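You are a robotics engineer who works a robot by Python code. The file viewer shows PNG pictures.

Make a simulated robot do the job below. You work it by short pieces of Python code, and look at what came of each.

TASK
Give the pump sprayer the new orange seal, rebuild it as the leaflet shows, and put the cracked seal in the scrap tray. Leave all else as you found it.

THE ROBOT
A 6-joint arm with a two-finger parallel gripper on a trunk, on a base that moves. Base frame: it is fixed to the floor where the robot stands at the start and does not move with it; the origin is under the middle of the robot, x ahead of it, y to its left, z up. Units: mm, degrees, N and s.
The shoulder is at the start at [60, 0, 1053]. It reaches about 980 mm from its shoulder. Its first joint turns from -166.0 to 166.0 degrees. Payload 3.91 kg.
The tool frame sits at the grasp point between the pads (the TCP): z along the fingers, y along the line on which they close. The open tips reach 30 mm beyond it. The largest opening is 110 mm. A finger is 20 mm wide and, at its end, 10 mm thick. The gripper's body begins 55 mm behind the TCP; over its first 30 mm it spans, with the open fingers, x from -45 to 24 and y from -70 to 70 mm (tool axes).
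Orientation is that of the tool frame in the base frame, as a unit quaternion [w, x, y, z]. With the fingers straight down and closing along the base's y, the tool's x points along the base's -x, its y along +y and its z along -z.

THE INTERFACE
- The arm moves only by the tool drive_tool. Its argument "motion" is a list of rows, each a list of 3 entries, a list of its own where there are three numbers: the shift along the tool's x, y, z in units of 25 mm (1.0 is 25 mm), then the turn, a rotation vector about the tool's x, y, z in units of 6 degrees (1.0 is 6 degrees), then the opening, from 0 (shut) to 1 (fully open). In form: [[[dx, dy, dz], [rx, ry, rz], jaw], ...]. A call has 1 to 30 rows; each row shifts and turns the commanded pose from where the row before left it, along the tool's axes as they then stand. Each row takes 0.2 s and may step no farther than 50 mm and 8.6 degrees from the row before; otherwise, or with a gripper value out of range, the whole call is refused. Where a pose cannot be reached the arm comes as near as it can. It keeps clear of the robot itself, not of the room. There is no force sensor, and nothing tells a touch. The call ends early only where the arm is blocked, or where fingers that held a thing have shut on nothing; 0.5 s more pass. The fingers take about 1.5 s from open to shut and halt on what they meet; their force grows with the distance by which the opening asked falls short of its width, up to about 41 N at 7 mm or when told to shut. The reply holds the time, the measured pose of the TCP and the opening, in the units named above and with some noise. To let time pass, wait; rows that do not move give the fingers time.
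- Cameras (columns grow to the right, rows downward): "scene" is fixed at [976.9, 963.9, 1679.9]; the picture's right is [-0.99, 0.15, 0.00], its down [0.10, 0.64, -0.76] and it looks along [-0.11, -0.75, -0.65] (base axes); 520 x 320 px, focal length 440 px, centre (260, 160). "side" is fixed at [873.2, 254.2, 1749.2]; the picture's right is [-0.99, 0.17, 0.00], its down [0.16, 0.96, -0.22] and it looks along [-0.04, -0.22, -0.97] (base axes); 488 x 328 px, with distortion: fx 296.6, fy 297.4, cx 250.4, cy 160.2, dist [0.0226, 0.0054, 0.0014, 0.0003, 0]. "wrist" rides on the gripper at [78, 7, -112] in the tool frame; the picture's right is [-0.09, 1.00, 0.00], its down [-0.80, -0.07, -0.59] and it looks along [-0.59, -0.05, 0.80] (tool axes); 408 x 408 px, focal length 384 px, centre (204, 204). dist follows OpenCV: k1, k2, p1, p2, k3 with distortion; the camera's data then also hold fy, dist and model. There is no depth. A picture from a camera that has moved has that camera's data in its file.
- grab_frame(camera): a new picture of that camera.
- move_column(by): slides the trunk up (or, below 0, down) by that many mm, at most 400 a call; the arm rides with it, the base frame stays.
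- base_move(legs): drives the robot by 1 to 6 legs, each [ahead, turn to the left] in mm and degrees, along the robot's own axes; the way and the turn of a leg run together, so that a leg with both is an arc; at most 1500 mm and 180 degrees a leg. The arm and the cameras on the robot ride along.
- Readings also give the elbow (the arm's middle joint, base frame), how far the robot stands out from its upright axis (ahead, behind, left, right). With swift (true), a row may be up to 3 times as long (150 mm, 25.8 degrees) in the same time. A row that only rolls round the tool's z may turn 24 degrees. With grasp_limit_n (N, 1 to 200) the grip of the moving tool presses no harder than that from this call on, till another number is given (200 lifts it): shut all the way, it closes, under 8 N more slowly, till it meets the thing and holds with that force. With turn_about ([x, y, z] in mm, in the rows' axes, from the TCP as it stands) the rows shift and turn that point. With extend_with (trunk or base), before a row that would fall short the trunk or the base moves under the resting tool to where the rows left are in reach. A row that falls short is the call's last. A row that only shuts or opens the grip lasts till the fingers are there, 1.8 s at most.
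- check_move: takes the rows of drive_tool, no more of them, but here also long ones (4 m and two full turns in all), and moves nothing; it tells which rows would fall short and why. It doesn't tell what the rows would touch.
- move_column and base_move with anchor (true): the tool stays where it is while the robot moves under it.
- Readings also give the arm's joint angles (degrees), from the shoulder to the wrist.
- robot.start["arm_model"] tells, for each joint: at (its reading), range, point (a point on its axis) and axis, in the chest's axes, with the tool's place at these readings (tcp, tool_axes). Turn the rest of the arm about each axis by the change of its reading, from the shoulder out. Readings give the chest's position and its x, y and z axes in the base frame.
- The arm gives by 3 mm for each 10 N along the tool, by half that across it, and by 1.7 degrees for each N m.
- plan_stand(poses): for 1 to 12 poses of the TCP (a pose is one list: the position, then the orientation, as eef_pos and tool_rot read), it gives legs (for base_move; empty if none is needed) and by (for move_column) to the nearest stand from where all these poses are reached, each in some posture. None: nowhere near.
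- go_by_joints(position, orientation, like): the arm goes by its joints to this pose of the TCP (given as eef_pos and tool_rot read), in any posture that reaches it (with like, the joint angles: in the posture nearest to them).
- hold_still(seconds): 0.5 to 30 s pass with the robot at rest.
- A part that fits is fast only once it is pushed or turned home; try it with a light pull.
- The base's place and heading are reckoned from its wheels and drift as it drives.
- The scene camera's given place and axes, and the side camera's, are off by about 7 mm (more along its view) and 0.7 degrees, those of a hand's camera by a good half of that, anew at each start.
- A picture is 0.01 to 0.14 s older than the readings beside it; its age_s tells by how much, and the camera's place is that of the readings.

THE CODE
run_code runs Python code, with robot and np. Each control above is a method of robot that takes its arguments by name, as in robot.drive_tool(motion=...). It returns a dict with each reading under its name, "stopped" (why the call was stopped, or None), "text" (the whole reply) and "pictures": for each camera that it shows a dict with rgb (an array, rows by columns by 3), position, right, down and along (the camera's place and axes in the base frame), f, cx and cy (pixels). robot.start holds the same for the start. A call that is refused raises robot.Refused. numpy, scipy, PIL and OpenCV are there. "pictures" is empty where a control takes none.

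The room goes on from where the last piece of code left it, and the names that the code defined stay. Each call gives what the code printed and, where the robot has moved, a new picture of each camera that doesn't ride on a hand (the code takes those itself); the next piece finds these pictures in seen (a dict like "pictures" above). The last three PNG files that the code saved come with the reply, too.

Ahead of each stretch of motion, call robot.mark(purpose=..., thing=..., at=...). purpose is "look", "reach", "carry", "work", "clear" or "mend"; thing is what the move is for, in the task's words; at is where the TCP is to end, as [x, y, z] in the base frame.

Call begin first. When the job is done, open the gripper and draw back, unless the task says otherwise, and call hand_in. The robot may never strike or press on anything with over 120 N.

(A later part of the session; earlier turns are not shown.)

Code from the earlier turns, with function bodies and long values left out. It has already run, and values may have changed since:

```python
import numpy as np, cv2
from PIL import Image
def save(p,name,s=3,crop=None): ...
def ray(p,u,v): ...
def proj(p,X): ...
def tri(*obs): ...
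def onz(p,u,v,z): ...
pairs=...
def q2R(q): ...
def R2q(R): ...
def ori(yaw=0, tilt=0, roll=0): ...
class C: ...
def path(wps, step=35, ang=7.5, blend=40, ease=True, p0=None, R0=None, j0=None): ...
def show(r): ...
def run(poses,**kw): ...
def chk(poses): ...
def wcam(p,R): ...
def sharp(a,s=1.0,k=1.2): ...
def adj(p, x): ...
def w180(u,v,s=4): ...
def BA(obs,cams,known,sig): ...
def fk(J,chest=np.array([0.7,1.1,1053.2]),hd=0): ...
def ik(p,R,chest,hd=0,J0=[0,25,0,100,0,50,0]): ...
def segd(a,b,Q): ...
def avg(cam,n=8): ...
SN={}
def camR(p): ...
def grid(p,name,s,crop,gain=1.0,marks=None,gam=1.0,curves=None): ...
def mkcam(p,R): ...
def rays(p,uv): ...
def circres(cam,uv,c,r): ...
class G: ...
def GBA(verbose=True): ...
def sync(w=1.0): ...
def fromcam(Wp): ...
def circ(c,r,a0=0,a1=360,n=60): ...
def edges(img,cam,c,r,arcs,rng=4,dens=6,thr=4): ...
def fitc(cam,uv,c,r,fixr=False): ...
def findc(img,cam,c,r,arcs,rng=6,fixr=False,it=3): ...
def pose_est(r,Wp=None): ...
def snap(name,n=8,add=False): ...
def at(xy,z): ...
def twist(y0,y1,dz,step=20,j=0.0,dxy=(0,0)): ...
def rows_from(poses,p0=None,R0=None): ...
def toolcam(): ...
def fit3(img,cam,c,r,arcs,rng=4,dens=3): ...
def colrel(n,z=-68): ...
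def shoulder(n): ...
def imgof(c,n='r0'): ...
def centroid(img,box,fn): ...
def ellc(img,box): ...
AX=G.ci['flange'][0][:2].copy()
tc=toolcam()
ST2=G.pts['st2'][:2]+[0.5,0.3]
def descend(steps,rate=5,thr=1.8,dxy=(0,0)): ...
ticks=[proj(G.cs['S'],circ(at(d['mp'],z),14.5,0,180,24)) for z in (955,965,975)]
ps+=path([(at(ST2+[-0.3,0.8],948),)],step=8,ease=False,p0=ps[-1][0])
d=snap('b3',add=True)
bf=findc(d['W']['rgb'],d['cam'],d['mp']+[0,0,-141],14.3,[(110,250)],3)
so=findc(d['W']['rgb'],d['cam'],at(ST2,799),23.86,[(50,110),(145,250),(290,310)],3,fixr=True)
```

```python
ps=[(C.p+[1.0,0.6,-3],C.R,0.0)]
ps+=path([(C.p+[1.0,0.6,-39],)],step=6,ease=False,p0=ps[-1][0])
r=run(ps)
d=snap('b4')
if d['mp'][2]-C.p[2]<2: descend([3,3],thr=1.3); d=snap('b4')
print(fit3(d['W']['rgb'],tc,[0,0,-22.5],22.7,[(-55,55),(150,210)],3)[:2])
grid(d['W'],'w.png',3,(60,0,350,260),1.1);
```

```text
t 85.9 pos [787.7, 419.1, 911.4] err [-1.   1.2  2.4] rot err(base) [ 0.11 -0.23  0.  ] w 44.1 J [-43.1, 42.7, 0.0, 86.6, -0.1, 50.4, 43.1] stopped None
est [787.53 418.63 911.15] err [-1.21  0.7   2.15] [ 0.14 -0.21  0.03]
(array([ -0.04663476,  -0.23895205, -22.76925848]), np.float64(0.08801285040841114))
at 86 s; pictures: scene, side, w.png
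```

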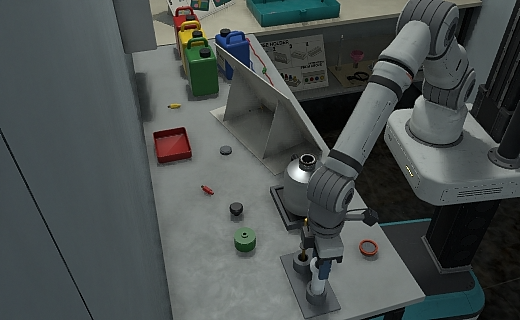

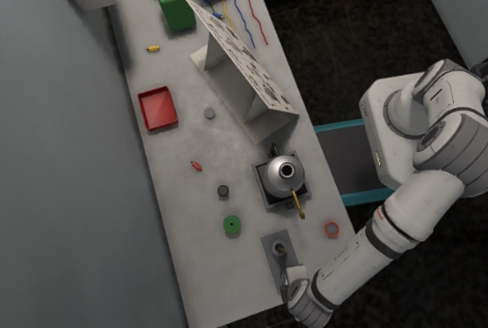

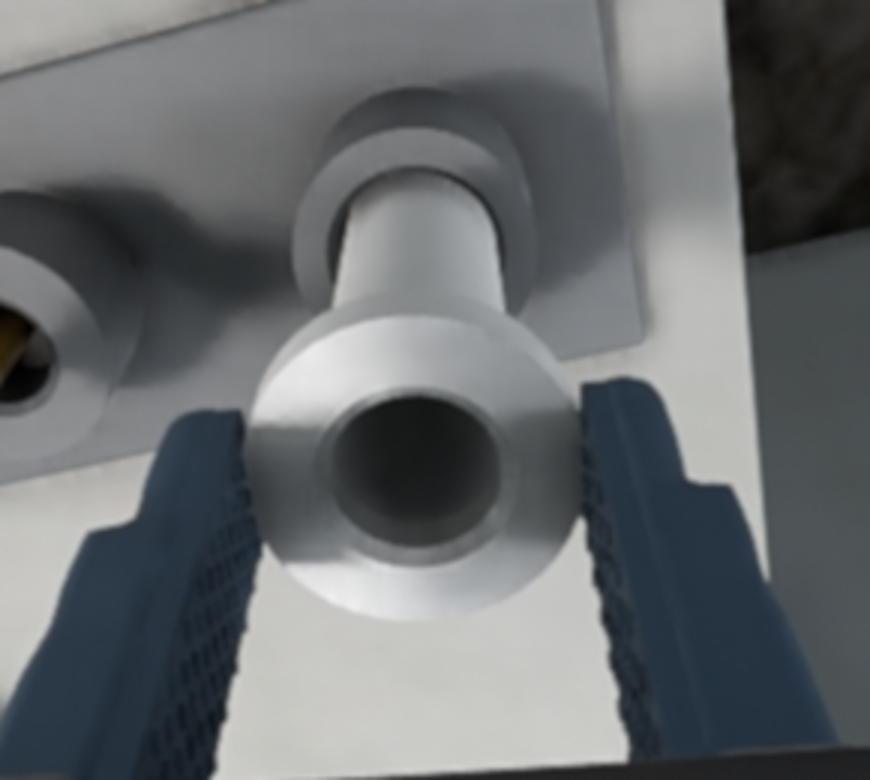

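```python
robot.mark(purpose='clear',thing='pump barrel',at=list(at(ST2,910)))
r=run([(C.p,C.R,0.56)])
d=snap('b5',add=True)
BF=fit3(d['W']['rgb'],d['cam'],d['mp']+[0,0,-22.5],22.7,[(-75,75),(150,210)],4); print('flange in stand',BF[:2]); BP=d['mp'].copy()
AX=np.array([752.25,119.7])
ps=path([(at(C.p,1010),ori(0),0.56),(at(AX+[-0.3,0.2],1010),ori(0),0.56),(at(AX+[-0.3,0.2],975),ori(0),0.56)],step=36,blend=32)
ps+=path([(at(AX+[-0.3,0.2],960.8),)],step=8,ease=False,p0=ps[-1][0],j0=0.56)
chk(ps)
robot.mark(purpose='reach',thing='cracked seal',at=list(at(AX,960)))
r=run(ps)
d=snap('s0',add=True)
a=fit3(d['W']['rgb'],tc,[0,0,-25.5],22.7,[(-100,100)],3); print(a[:2])
grid(d['W'],'w.png',7,(100,50,300,230),1.3,curves=[a[2]]);
grid(d['S'],'s.png',6,(260,110,390,320),1.4);
```

```text
t 86.9 pos [788.1, 418.4, 909.2] err [-0.6  0.5  0.2] rot err(base) [0. 0. 0.] w 61.7 J [-43.1, 42.9, 0.0, 86.6, 0.1, 50.4, 43.0] stopped None
est [787.53 418.89 908.9 ] err [-1.21  0.97 -0.1 ] [ 0.06 -0.03  0.03]
flange in stand (array([785.59221185, 418.94804304, 889.41018687]), np.float64(0.3263997448093532))
15 every row is in reach
t 90.6 pos [751.5, 121.2, 959.9] err [-0.5  1.3 -0.9] rot err(base) [0.23 0.   0.  ] w 61.7 J [-16.1, 17.7, 0.0, 122.2, 0.2, 40.2, 15.9] stopped None
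est [750.71 120.74 959.25] err [-1.24  0.84 -1.55] [0.15 0.06 0.05]
(array([ -4.61280456,  -0.59744606, -20.95636088]), np.float64(0.7480405478358781))
at 91 s; pictures: scene, side, w.png, s.png
```

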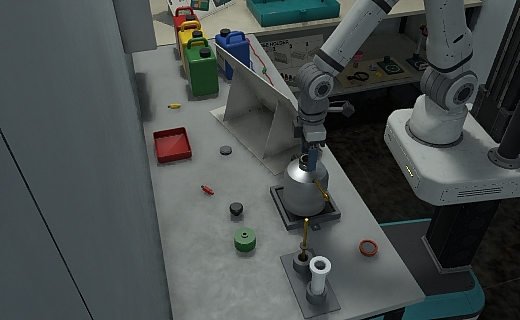

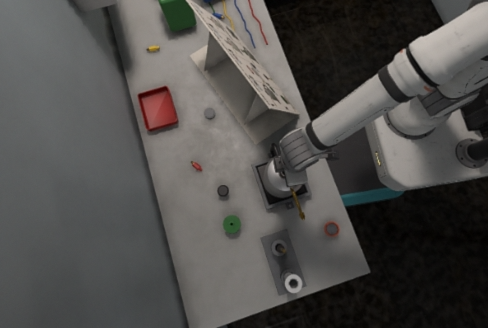

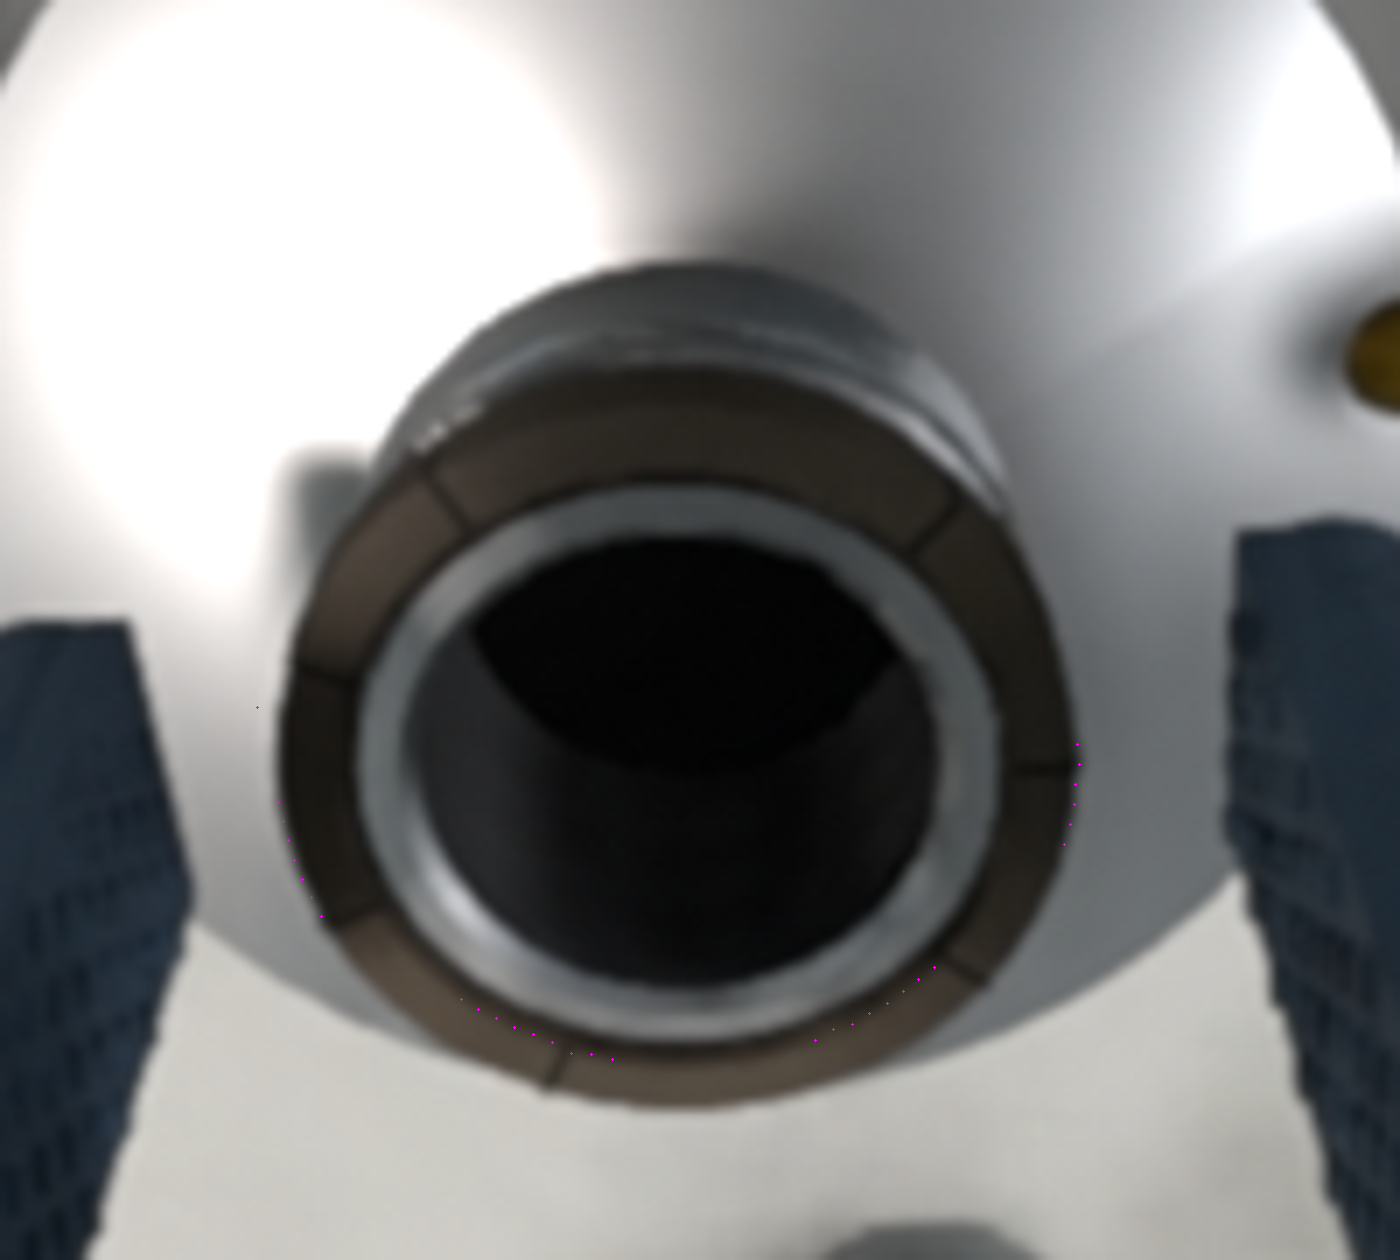

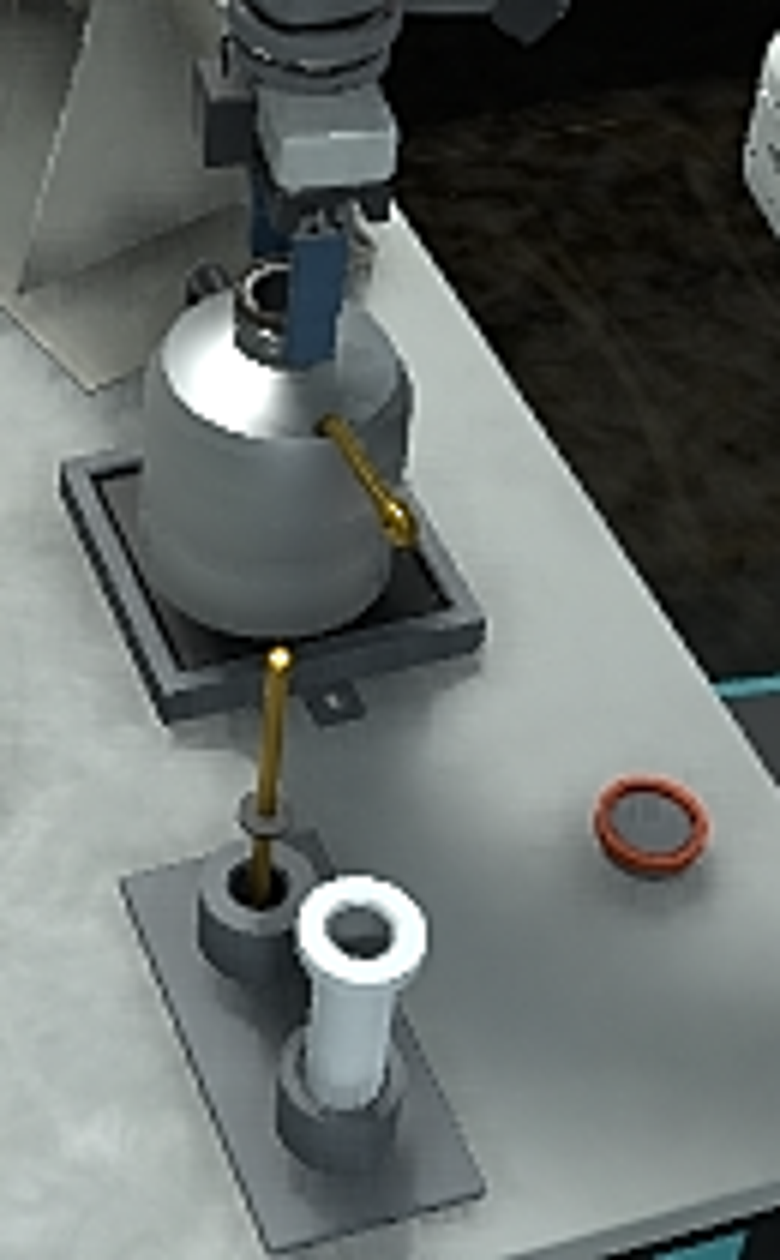

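```python
img=d['W']['rgb']
a=fit3(img,tc,[1.3,-0.7,-24.7],22.7,[(-85,85)],2); print(a[:2])
a2=findc(img,tc,[1.3,-0.7,-24.7],22.7,[(-85,85)],2); print(a2[:3])
b=findc(img,tc,[1.3,-0.7,-24.7],18.2,[(0,355)],2); print('lip outer',b[:3])
sh=fit3(img,tc,[1.3,-.7,-65],51.3,[(100,150),(210,260)],3); print('shoulder',sh[:2])
cu=[proj(tc,circ(a2[0]+[0,0,dz],a2[1],0,360,70)) for dz in (0,-5.7)]
grid(d['W'],'w.png',9,(130,70,270,220),2.0,curves=cu);
grid(d['S'],'s.png',24,(352,230,388,266),1.5,curves=[proj(G.cs['S'],circ(at(G.pts['ring'],z),22.6,0,360,50)) for z in (775.3,769.5)]);
```

```text
(array([  1.44186221,  -0.99687055, -23.73297358]), np.float64(0.11397496463969253))
(array([  2.04591532,  -1.06507023, -24.7       ]), np.float64(22.835028570472264), np.float64(0.33359358773003445))
lip outer (array([  1.51088674,  -0.90624944, -24.7       ]), np.float64(18.162165011164035), np.float64(0.2896271843691658))
shoulder (array([  1.94693192,  -0.95825449, -63.50750626]), np.float64(0.0635842857544686))
at 91 s; pictures: w.png, s.png
```

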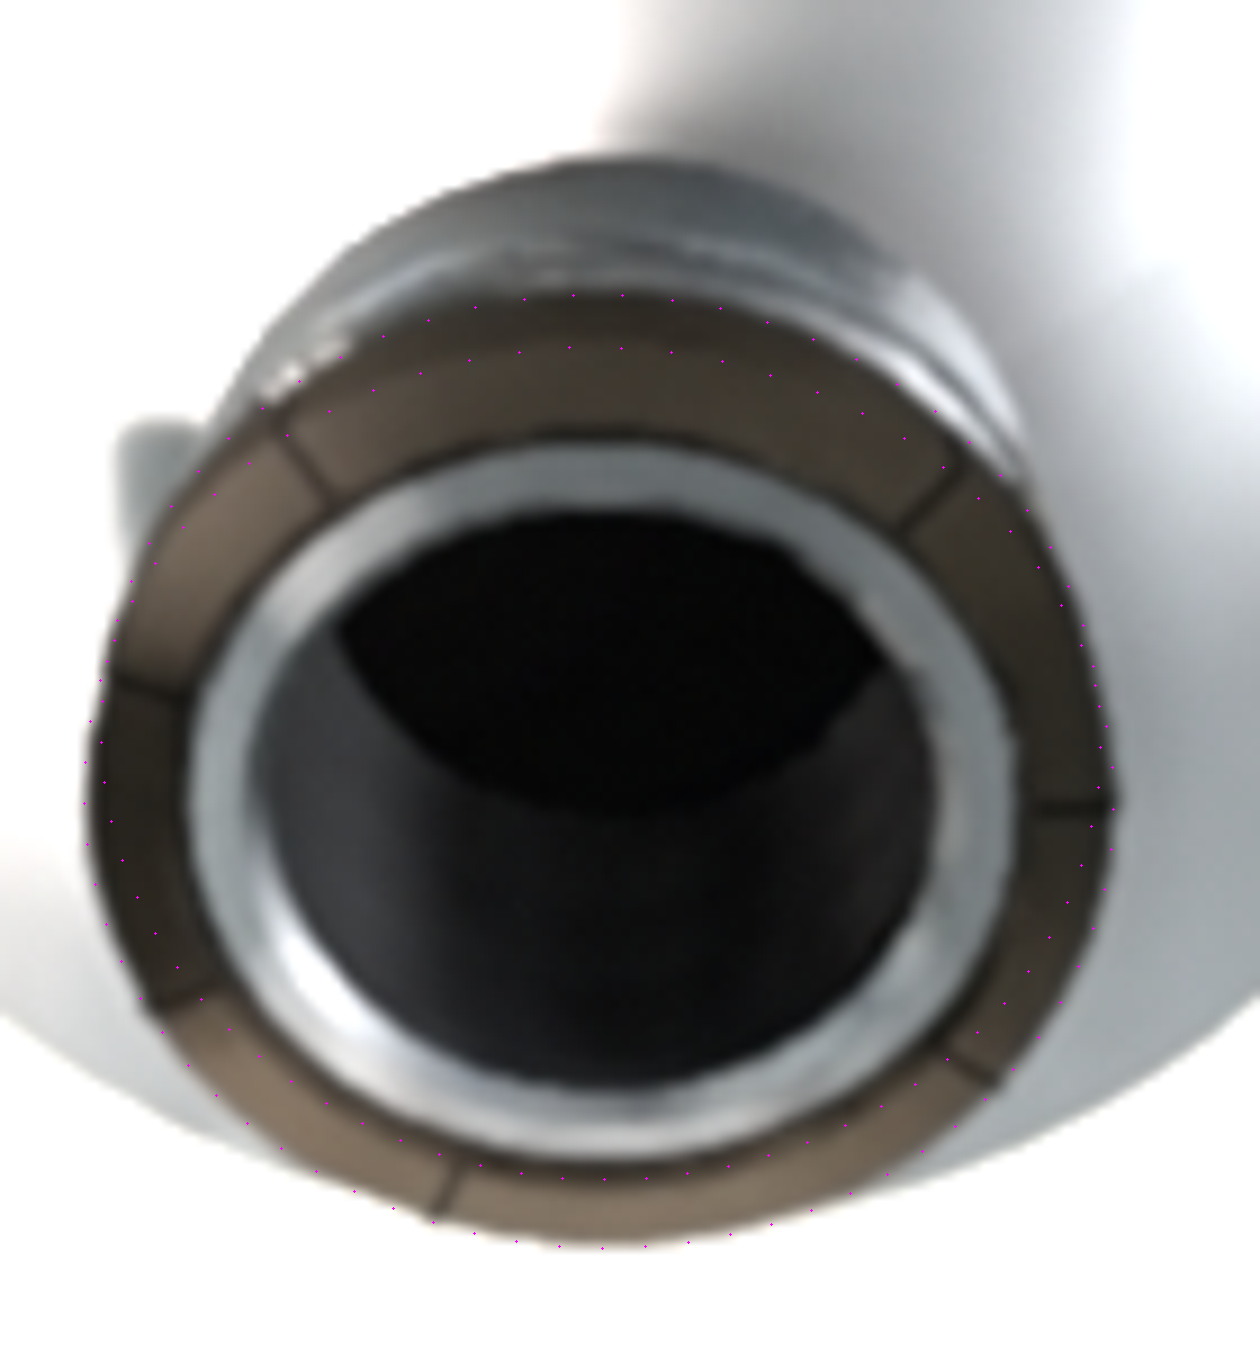

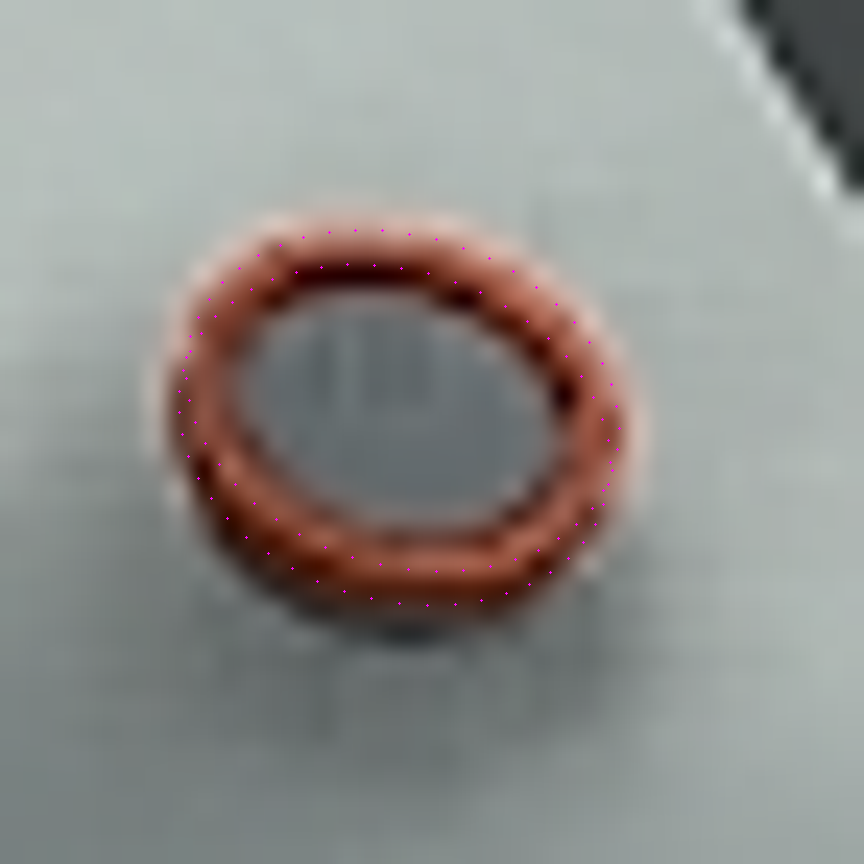

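```python
robot.mark(purpose='work',thing='cracked seal',at=list(at(AX,978)))
p=C.p+[1.3,-0.9,0.7]
ps=[(p,C.R,0.48),(p,C.R,0.0)]
r=run(ps)
d=snap('s1')
r=run(path([(C.p+[0,0,16],)],step=4,ease=False))
d=snap('s2')
for n in ['s1','s2']: print(fit3(SN[n]['W']['rgb'],tc,[0,0,-24.7],22.7,[(-60,60),(125,235)],1.5)[:2])
Image.fromarray(np.hstack([grid(SN[n]['W'],None,4,(100,30,300,230),1.4) for n in ['s1','s2']])).save('w.png')
Image.fromarray(np.hstack([grid(d['S'],None,7,(260,100,360,240),1.4),grid(128+3*(d['S']['rgb']-SN['b2']['S']['rgb']),None,7,(260,100,360,240))])).save('s.png')
```

```text
t 91.7 pos [751.3, 120.2, 960.8] err [-2.   1.2 -0.7] rot err(base) [0.11 0.   0.  ] w 44.6 J [-16.1, 17.8, 0.0, 121.8, 0.1, 40.5, 15.9] stopped None
est [751.73 120.72 960.21] err [-1.52  1.72 -1.29] [0.06 0.1  0.05]
t 93.0 pos [751.5, 119.4, 977.2] err [-1.8  0.4 -0.3] rot err(base) [0.23 0.   0.  ] w 44.6 J [-15.9, 16.0, 0.0, 121.1, 0.1, 42.9, 15.8] stopped None
est [751.75 119.2  976.39] err [-1.5   0.2  -1.11] [0.13 0.07 0.04]
(array([ 9.24514310e-02, -2.36088952e-02, -2.45619947e+01]), np.float64(0.14527253609745672))
(array([ 1.15817790e-01, -1.49963114e-02, -2.46773895e+01]), np.float64(0.0755326051906843))
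at 93 s; pictures: scene, side, w.png, s.png
```

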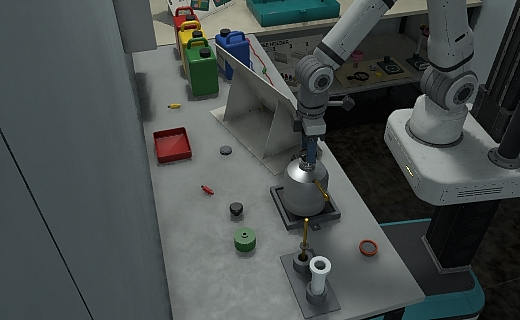

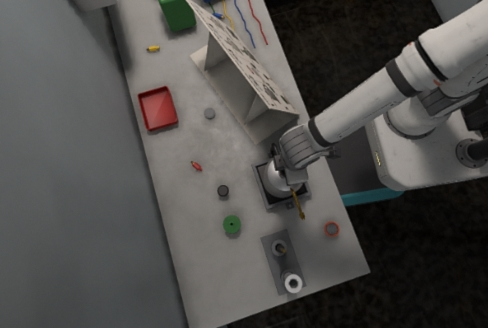

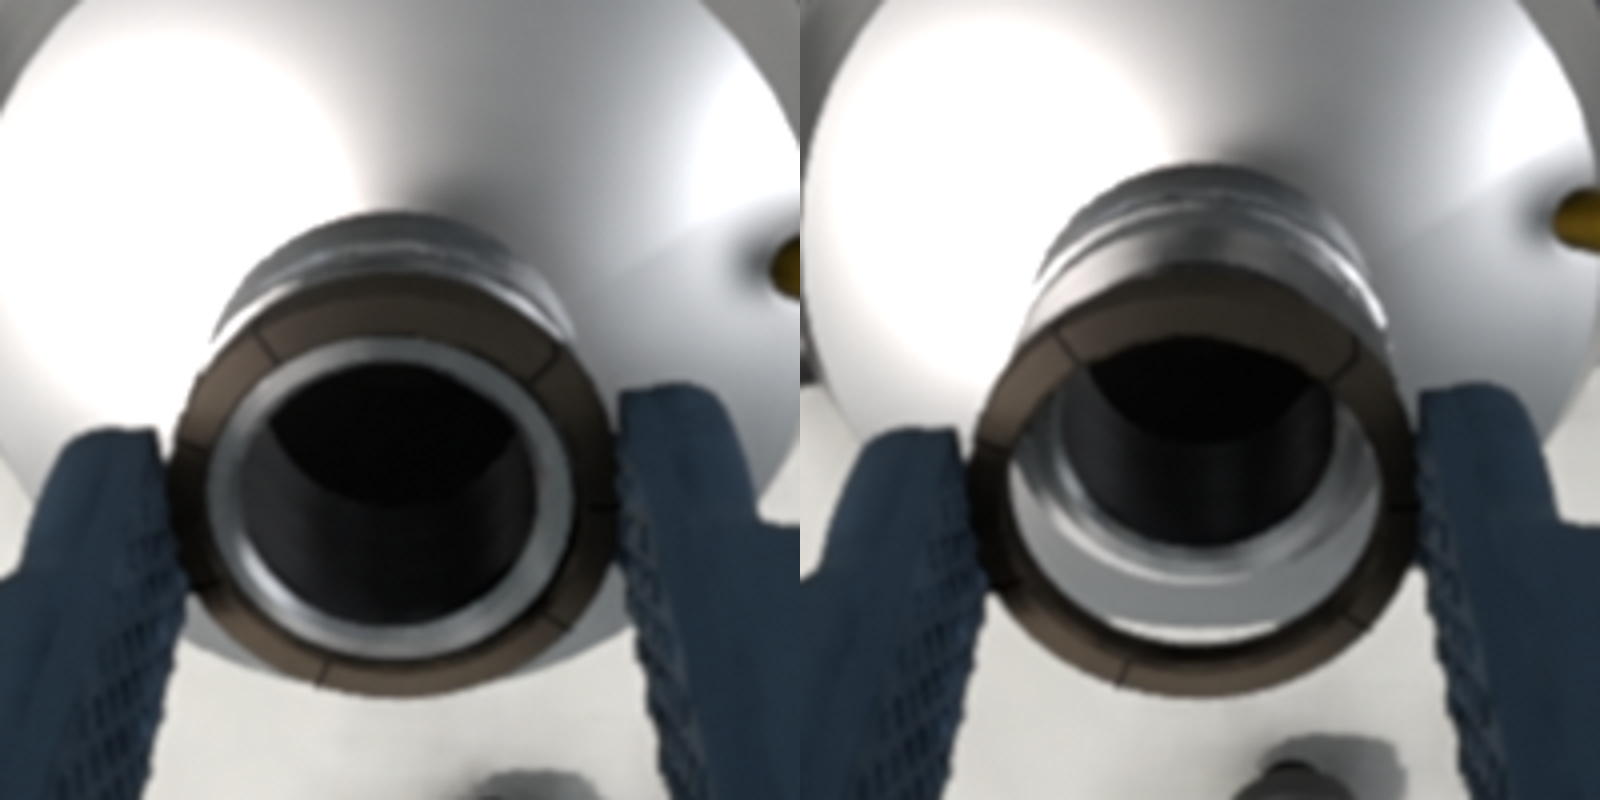

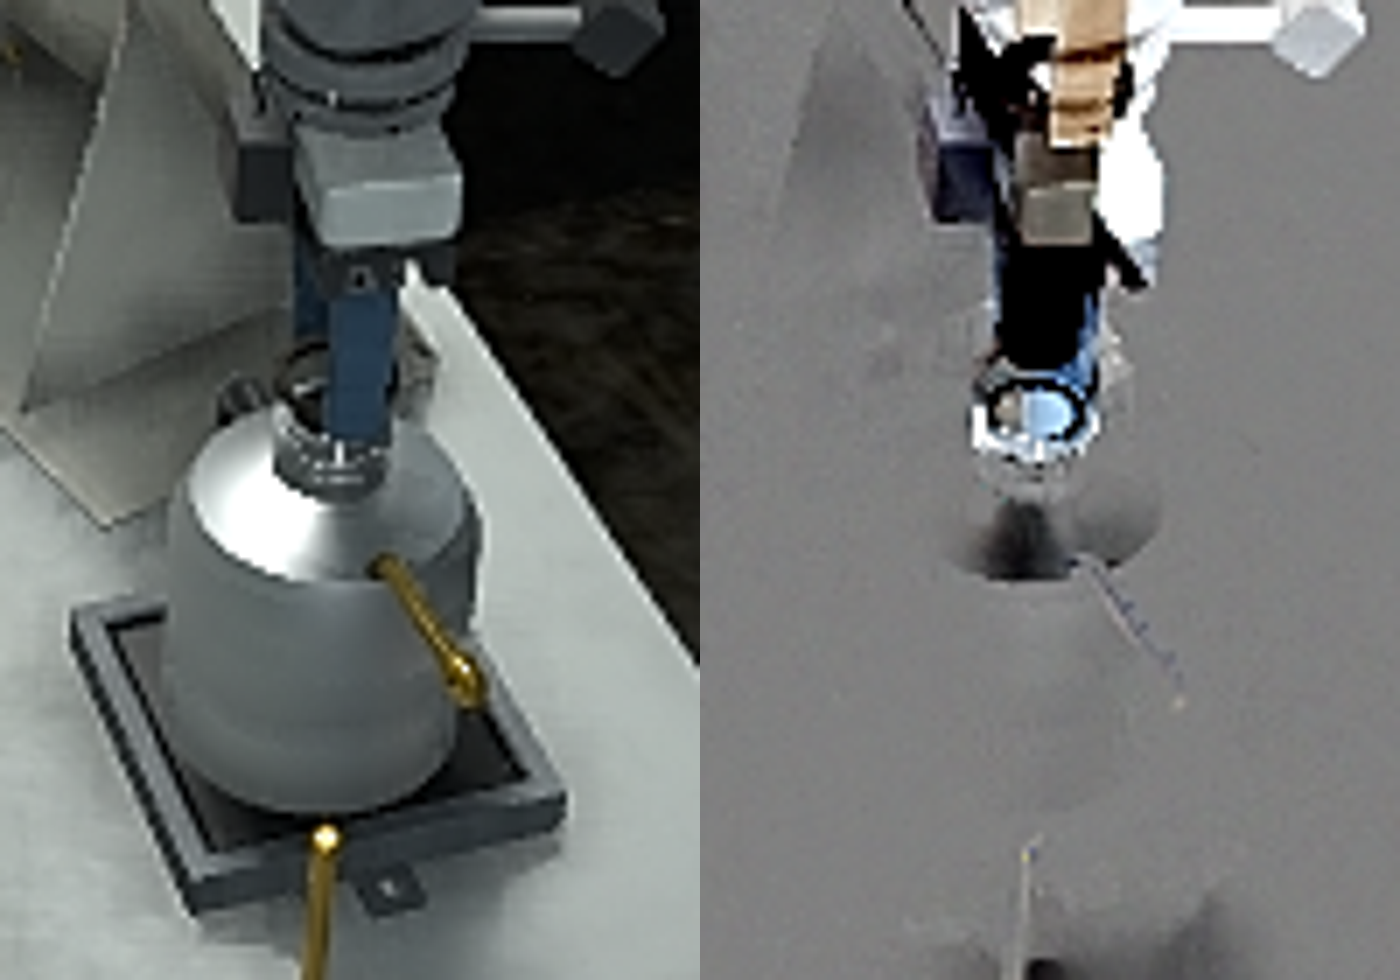

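```python
CH=np.array([282.3,2.45,1052.8])
dd=SN['k6']; _,_,Jp=fk(dd['r']['joint angles'],CH,0.05); e,w=Jp[3],Jp[5]
cu=[]
for c in ['S','D']:
    cam=G.cs[c]; L=[]
    for rad in (-50,-40,0,40,50):
        Q=np.linspace(e,w,21); n=np.cross(w-e,Q-cam['position']); n/=np.linalg.norm(n,axis=1)[:,None]; L.append(proj(cam,Q+n*rad))
    cu.append(L)
grid(dd['S'],'s.png',7,(200,0,400,200),1.2,curves=cu[0]); grid(dd['D'],'d.png',7,(180,50,400,220),1.2,curves=cu[1])
for z in (785,790,795):
    print(z,[ (onz(G.cs['S'],a[0]/3,a[1]/3,z)[:2].tolist(),onz(G.cs['D'],b[0]/3,b[1]/3,z)[:2].tolist()) for k,(a,b) in pairs.items() if k.startswith('tray')])
pts=G.pts
edge=np.r_[np.linspace(pts['leafTopNear'],pts['leafTopFar'],100),np.linspace(pts['leafTopNear'],pts['leafbot'],30)]
for col in (0,70):
  for z in (776,786):
    for yw,t in [(-13,14),(-13,20),(-13,26),(-40,20),(-40,26),(-40,32),(-55,26)]:
        R=ori(yw,t); p=np.array([1112,-172,z])-R.apply([0,0,27.5])
        J,c,(e,w)=ik(p,R,CH+[0,0,col]); print(col,z,yw,t,J,c,round(segd(e,w,edge)))
```

```text
785 [([1193.8, -258.8], [1191.1, -261.3]), ([1086.4, -273.2], [1088.8, -270.0]), ([1065.7, -141.7], [1065.6, -129.8]), ([1173.5, -122.8], [1169.1, -116.8])]
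790 [([1192.6, -252.0], [1189.4, -258.6]), ([1085.8, -266.3], [1087.6, -267.3]), ([1065.2, -135.5], [1064.6, -127.8]), ([1172.4, -116.7], [1167.5, -114.8])]
795 [([1191.4, -245.2], [1187.8, -255.9]), ([1085.2, -259.4], [1086.5, -264.5]), ([1064.7, -129.3], [1063.6, -125.8]), ([1171.3, -110.6], [1166.0, -112.9])]
0 776 -13 14 [12.7 71.1  0.  47.7 -0.1 47.2  0.3] 0.0 74
0 776 -13 20 [12.7 67.3  0.  57.2 -0.2 35.5  0.4] 0.0 78
0 776 -13 26 [12.7 64.6  0.  64.8 -0.3 24.6  0.5] 0.0 75
0 776 -40 20 [  9.9  69.    0.   53.4 -15.2  41.1  40.1] 0.0 84
0 776 -40 26 [  8.9  66.6   0.   60.4 -24.7  32.8  49.6] 0.0 86
0 776 -40 32 [  8.   65.    0.   66.1 -39.3  26.3  64.1] 0.0 84
0 776 -55 26 [  7.3  69.5   0.   54.  -29.   42.1  67. ] 0.0 86
0 786 -13 14 [12.7 70.2  0.  48.  -0.1 47.8  0.3] 0.0 81
0 786 -13 20 [12.7 66.3  0.  57.5 -0.2 36.2  0.4] 0.0 84
0 786 -13 26 [12.7 63.6  0.  65.1 -0.3 25.3  0.5] 0.0 81
0 786 -40 20 [  9.9  68.1   0.   53.7 -15.   41.7  39.9] 0.0 90
0 786 -40 26 [  8.9  65.6   0.   60.7 -24.3  33.4  49.1] 0.0 92
0 786 -40 32 [  8.   64.    0.   66.5 -38.4  26.8  63.2] 0.0 90
0 786 -55 26 [  7.3  68.5   0.   54.4 -28.6  42.6  66.6] 0.0 92
70 776 -13 14 [12.7 78.5  0.  43.6 -0.1 43.9  0.3] 0.0 86
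70 776 -13 20 [12.7 74.5  0.  53.6 -0.2 31.8  0.4] 0.0 89
70 776 -13 26 [12.7 72.   0.  61.3 -0.3 20.8  0.6] 0.0 85
70 776 -40 20 [  9.9  76.4   0.   49.5 -16.3  37.8  41.6] 0.0 96
70 776 -40 26 [  8.9  74.    0.   56.7 -27.3  29.5  52.6] 0.0 98
70 776 -40 32 [  8.   72.5   0.   62.2 -44.6  23.6  70. ] 0.0 96
70 776 -55 26 [  7.3  77.    0.   49.8 -30.9  39.2  69.5] 0.0 99
70 786 -13 14 [12.7 77.3  0.  44.4 -0.1 44.3  0.3] 0.0 93
70 786 -13 20 [12.7 73.4  0.  54.3 -0.2 32.3  0.4] 0.0 96
70 786 -13 26 [12.7 70.8  0.  61.9 -0.3 21.2  0.5] 0.0 91
70 786 -40 20 [  9.9  75.2   0.   50.3 -16.2  38.1  41.4] 0.0 104
70 786 -40 26 [  8.9  72.8   0.   57.4 -27.   29.9  52.3] 0.0 105
70 786 -40 32 [  8.   71.4   0.   63.  -43.9  23.9  69.2] 0.0 102
70 786 -55 26 [  7.3  75.8   0.   50.6 -30.6  39.5  69.2] 0.0 105
at 93 s; pictures: s.png, d.png
```

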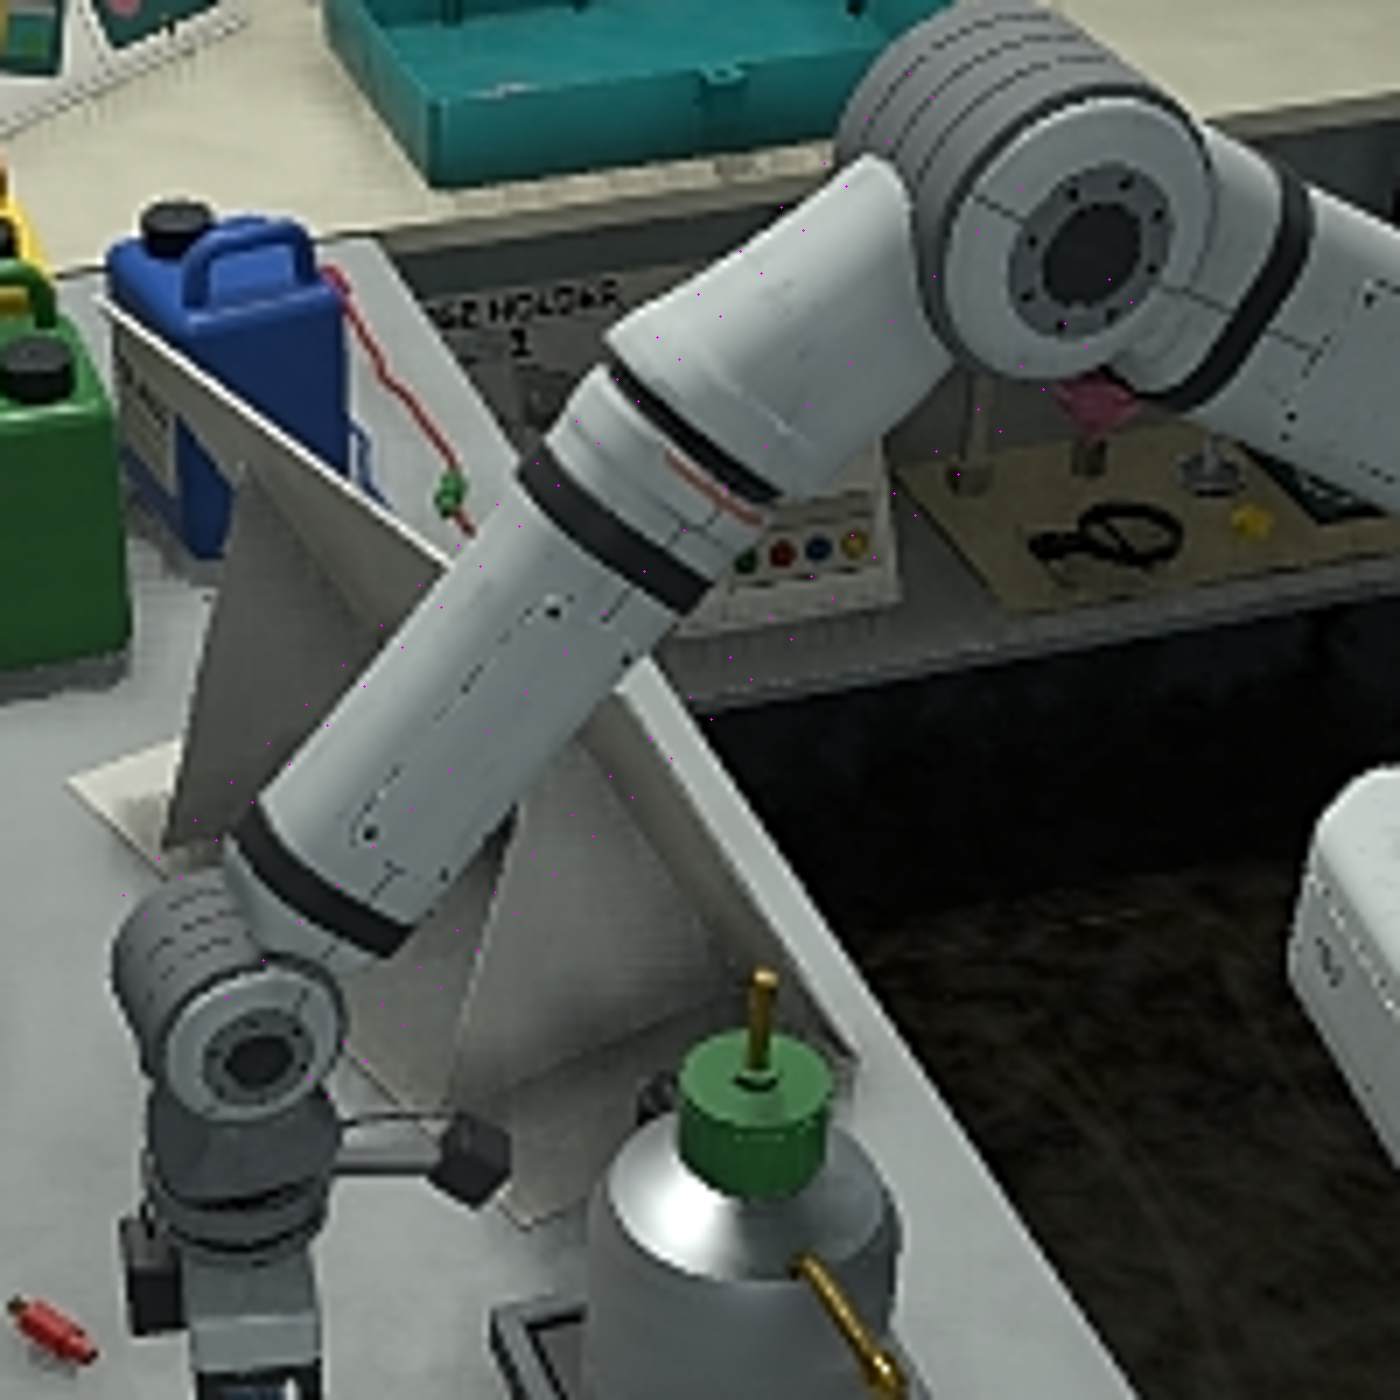

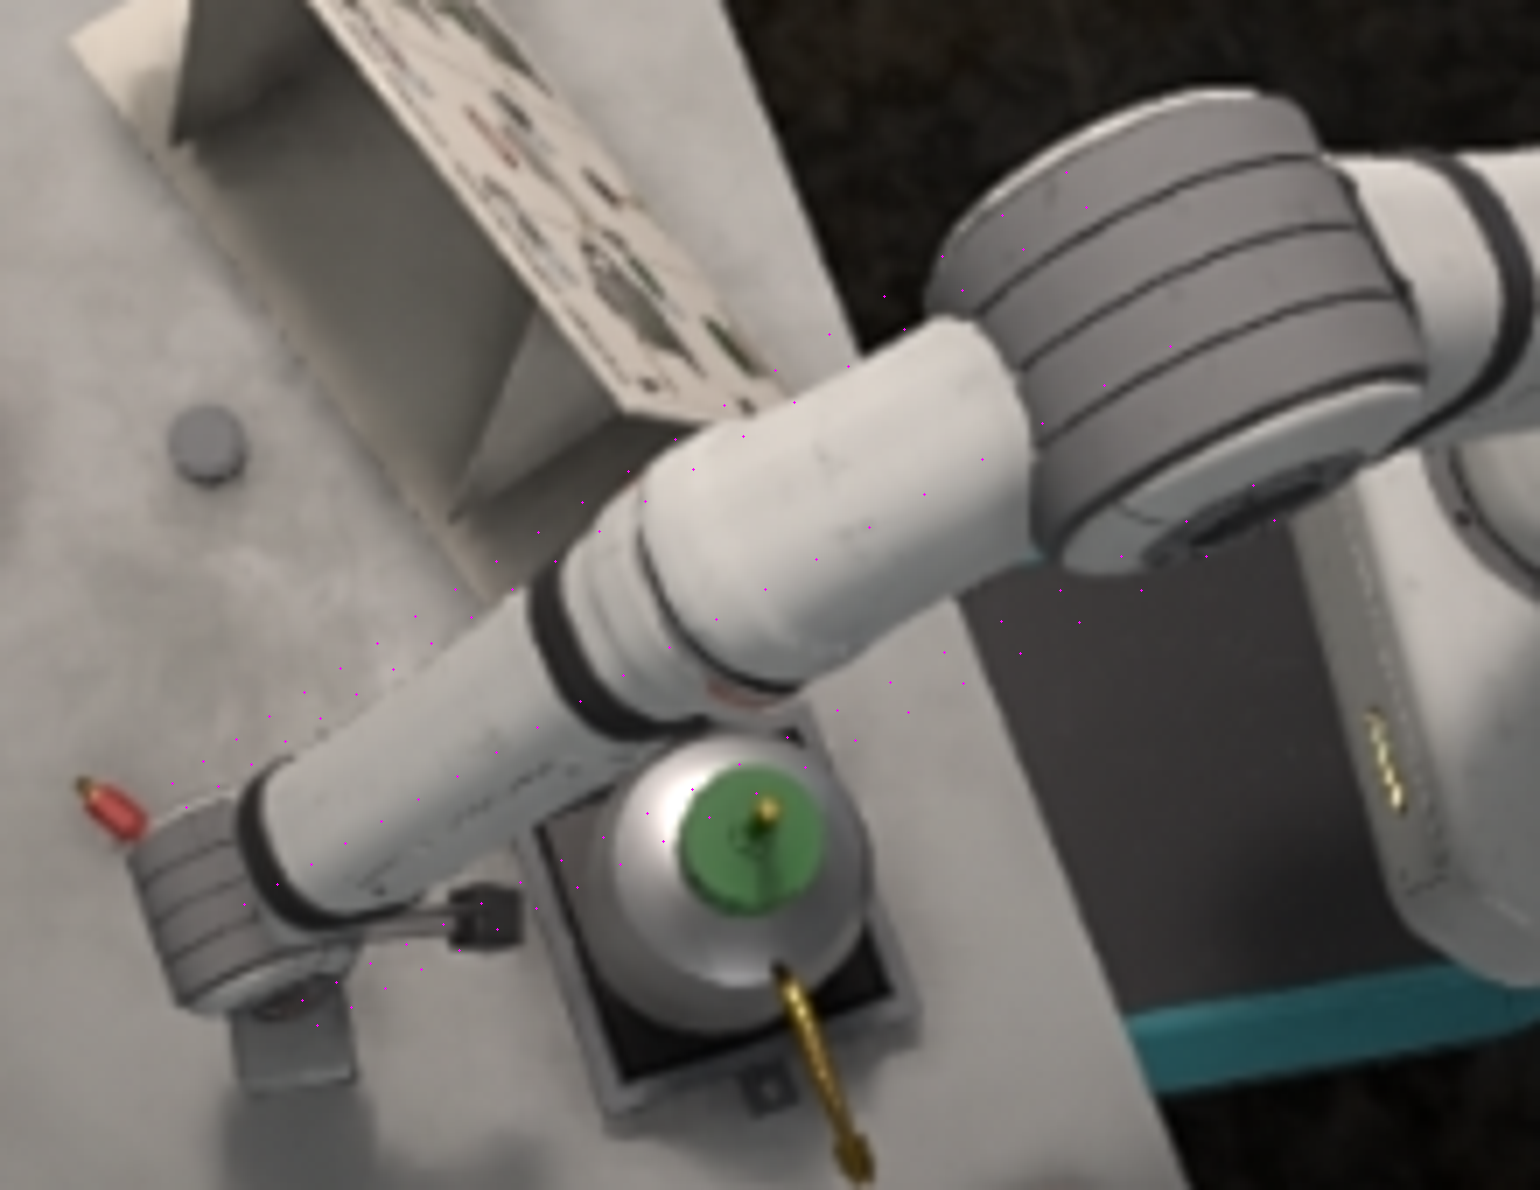

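```python
A_,B_,E_=pts['leafTopNear'],pts['leafTopFar'],pts['leafbot']
LEAF=np.array([A_+(B_-A_)*a+(E_-A_)*b for a in np.linspace(0,1,50) for b in np.linspace(0,1,25)]+[A_+(B_-A_)*a+(pts['leafbaseB']-A_)*b for a in np.linspace(0,1,50) for b in np.linspace(0,1,25)])
HAND=np.array([[x,y,z] for x in(-48,26) for y in np.linspace(-82,82,9) for z in(-55,-80,-110)]+[[105,y,z] for y in(-12,28) for z in(-100,-135)]+[[x,y,30] for x in(-23,23) for y in(-45,45)])
def clear(ps):
    J=[-16,16,0,121,0,43,16]; out=[]
    for p,R,j in ps:
        J,c,(e,w)=ik(p,R,CH,0,J); H=p+R.apply(HAND)
        out.append((int(segd(e,w,LEAF)),int(np.linalg.norm(H[:,None]-LEAF[None],axis=2).min())))
    print(out)
RT=ori(-13,15); TP=np.array([1118,-180,775.])-RT.apply([0,0,27.5]); print(TP)
ps=path([((765,119,1005),ori(0)),((980,75,1005),ori(-6,7)),((1062,-140,905),RT)],step=40,blend=110)
clear(ps); chk(ps)
robot.mark(purpose='carry',thing='cracked seal',at=[float(x) for x in TP])
r=run(ps)
d=snap('t0',add=True)
save(np.rot90(d['W']['rgb'][:280],2),'w.png',3)
grid(d['S'],'s.png',5,(130,20,380,220),1.3);
```

```text
[1111.06489793 -178.39890553  801.56296022]
[(233, 80), (236, 73), (236, 71), (242, 87), (246, 110), (243, 128), (235, 122), (224, 118), (210, 114), (194, 108), (178, 101), (162, 95), (153, 92)]
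13 every row is in reach
t 96.1 pos [1064.0, -138.6, 903.0] err [ 2.   1.4 -2. ] rot err(base) [ 0.35  0.15 -0.05] w 44.6 J [11.1, 53.9, 0.0, 66.9, -0.4, 44.4, 2.3] stopped None
est [1063.65 -139.28  902.96] err [ 1.65  0.72 -2.04] [ 0.29  0.15 -0.09]
at 96 s; pictures: scene, side, w.png, s.png
```

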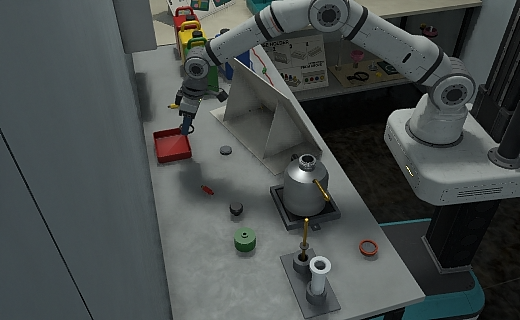

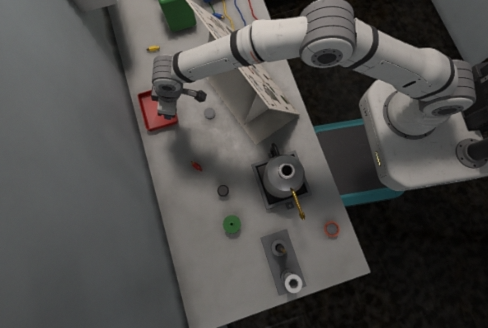

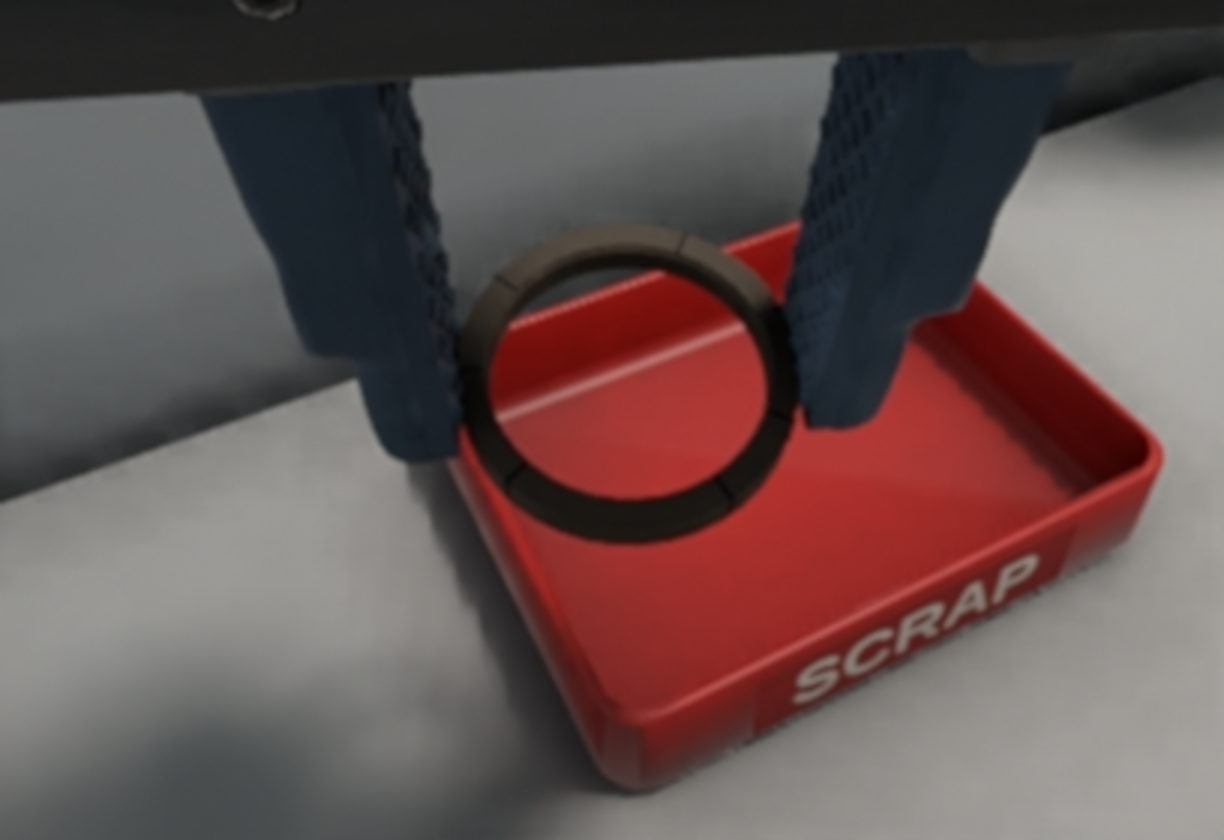

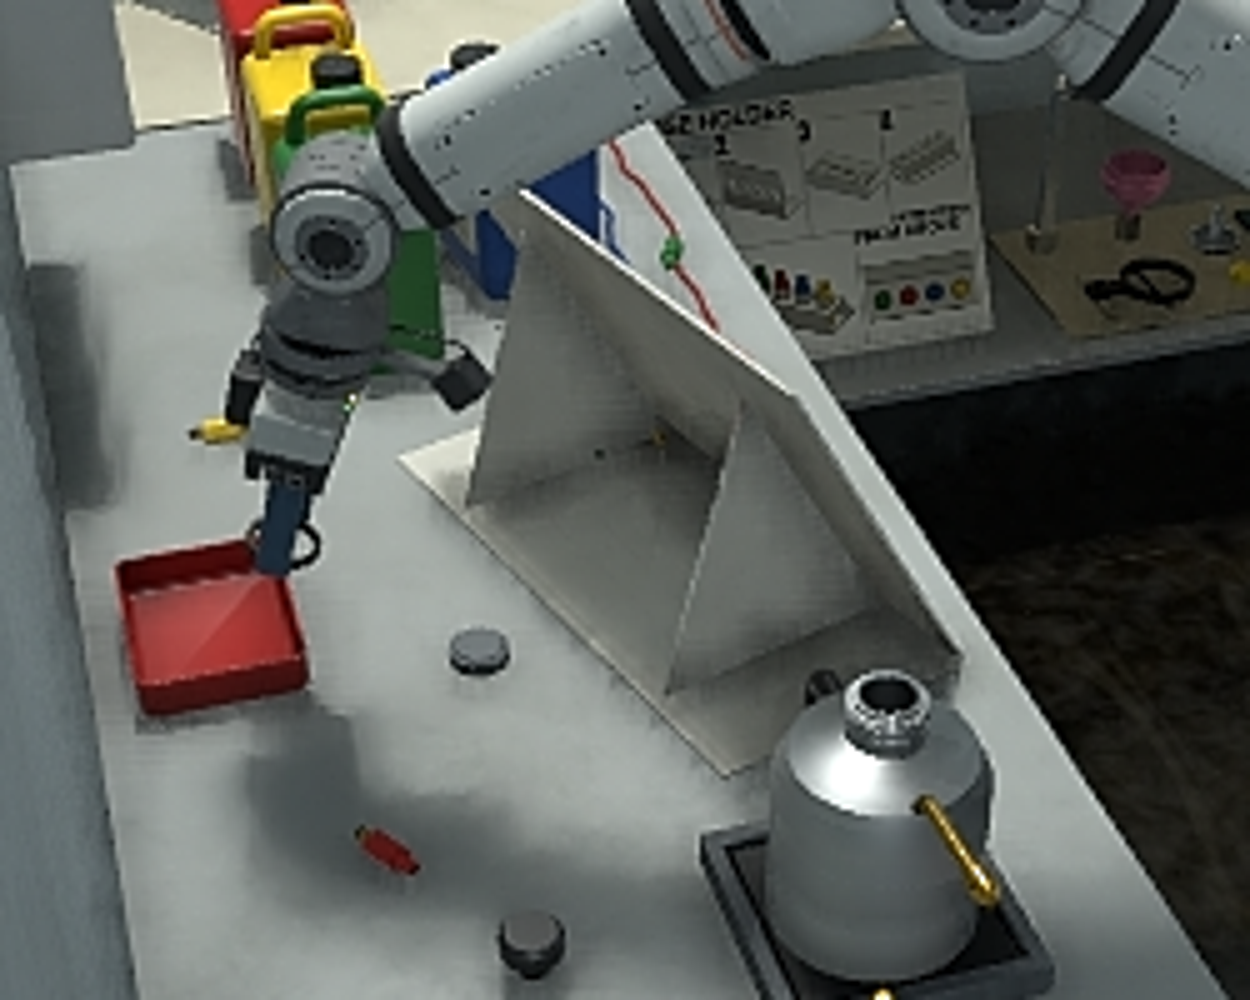

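```python
for u,v in [(625,728),(1170,455),(450,455),(800,220)]: print(onz(d['cam'],408-u/3,280-v/3,793))
TP2=TP+[-1.5,-2,2.5]
ps=path([(TP2+[-6,4,52],),(TP2,)],step=24,blend=30)
clear(ps); chk(ps)
r=run(ps)
d=snap('t1')
robot.mark(purpose='clear',thing='cracked seal',at=[float(x) for x in TP2])
r=run([(C.p,C.R,0.56)])
d=snap('t2')
Image.fromarray(np.hstack([grid(SN[n]['W'],None,2,(0,0,408,300),1.3) for n in ['t1','t2']])).save('w.png')
grid(d['S'],'s.png',5,(130,20,380,220),1.3);
```

```text
[1065.4 -137.2  793. ]
[1085.4 -266.9  793. ]
[1136.  -120.4  793. ]
[1184.8 -226.8  793. ]
[(147, 94), (136, 98), (124, 102), (109, 105), (93, 105), (78, 103), (70, 102)]
7 every row is in reach
t 98.0 pos [1109.6, -178.4, 800.8] err [ 0.   2.  -3.3] rot err(base) [ 0.35  0.15 -0.05] w 44.6 J [13.3, 72.2, 0.0, 45.8, 0.4, 47.3, -0.4] stopped None
est [1109.86 -178.17  800.73] err [ 0.3   2.23 -3.33] [ 0.36  0.2  -0.07]
t 98.7 pos [1110.6, -179.9, 801.0] err [ 1.   0.5 -3.1] rot err(base) [ 0.37  0.26 -0.16] w 61.5 J [13.3, 72.2, 0.0, 45.7, 0.4, 47.4, -0.4] stopped None
est [1110.71 -179.07  800.76] err [ 1.14  1.33 -3.3 ] [ 0.35  0.29 -0.1 ]
at 99 s; pictures: scene, side, w.png, s.png
```

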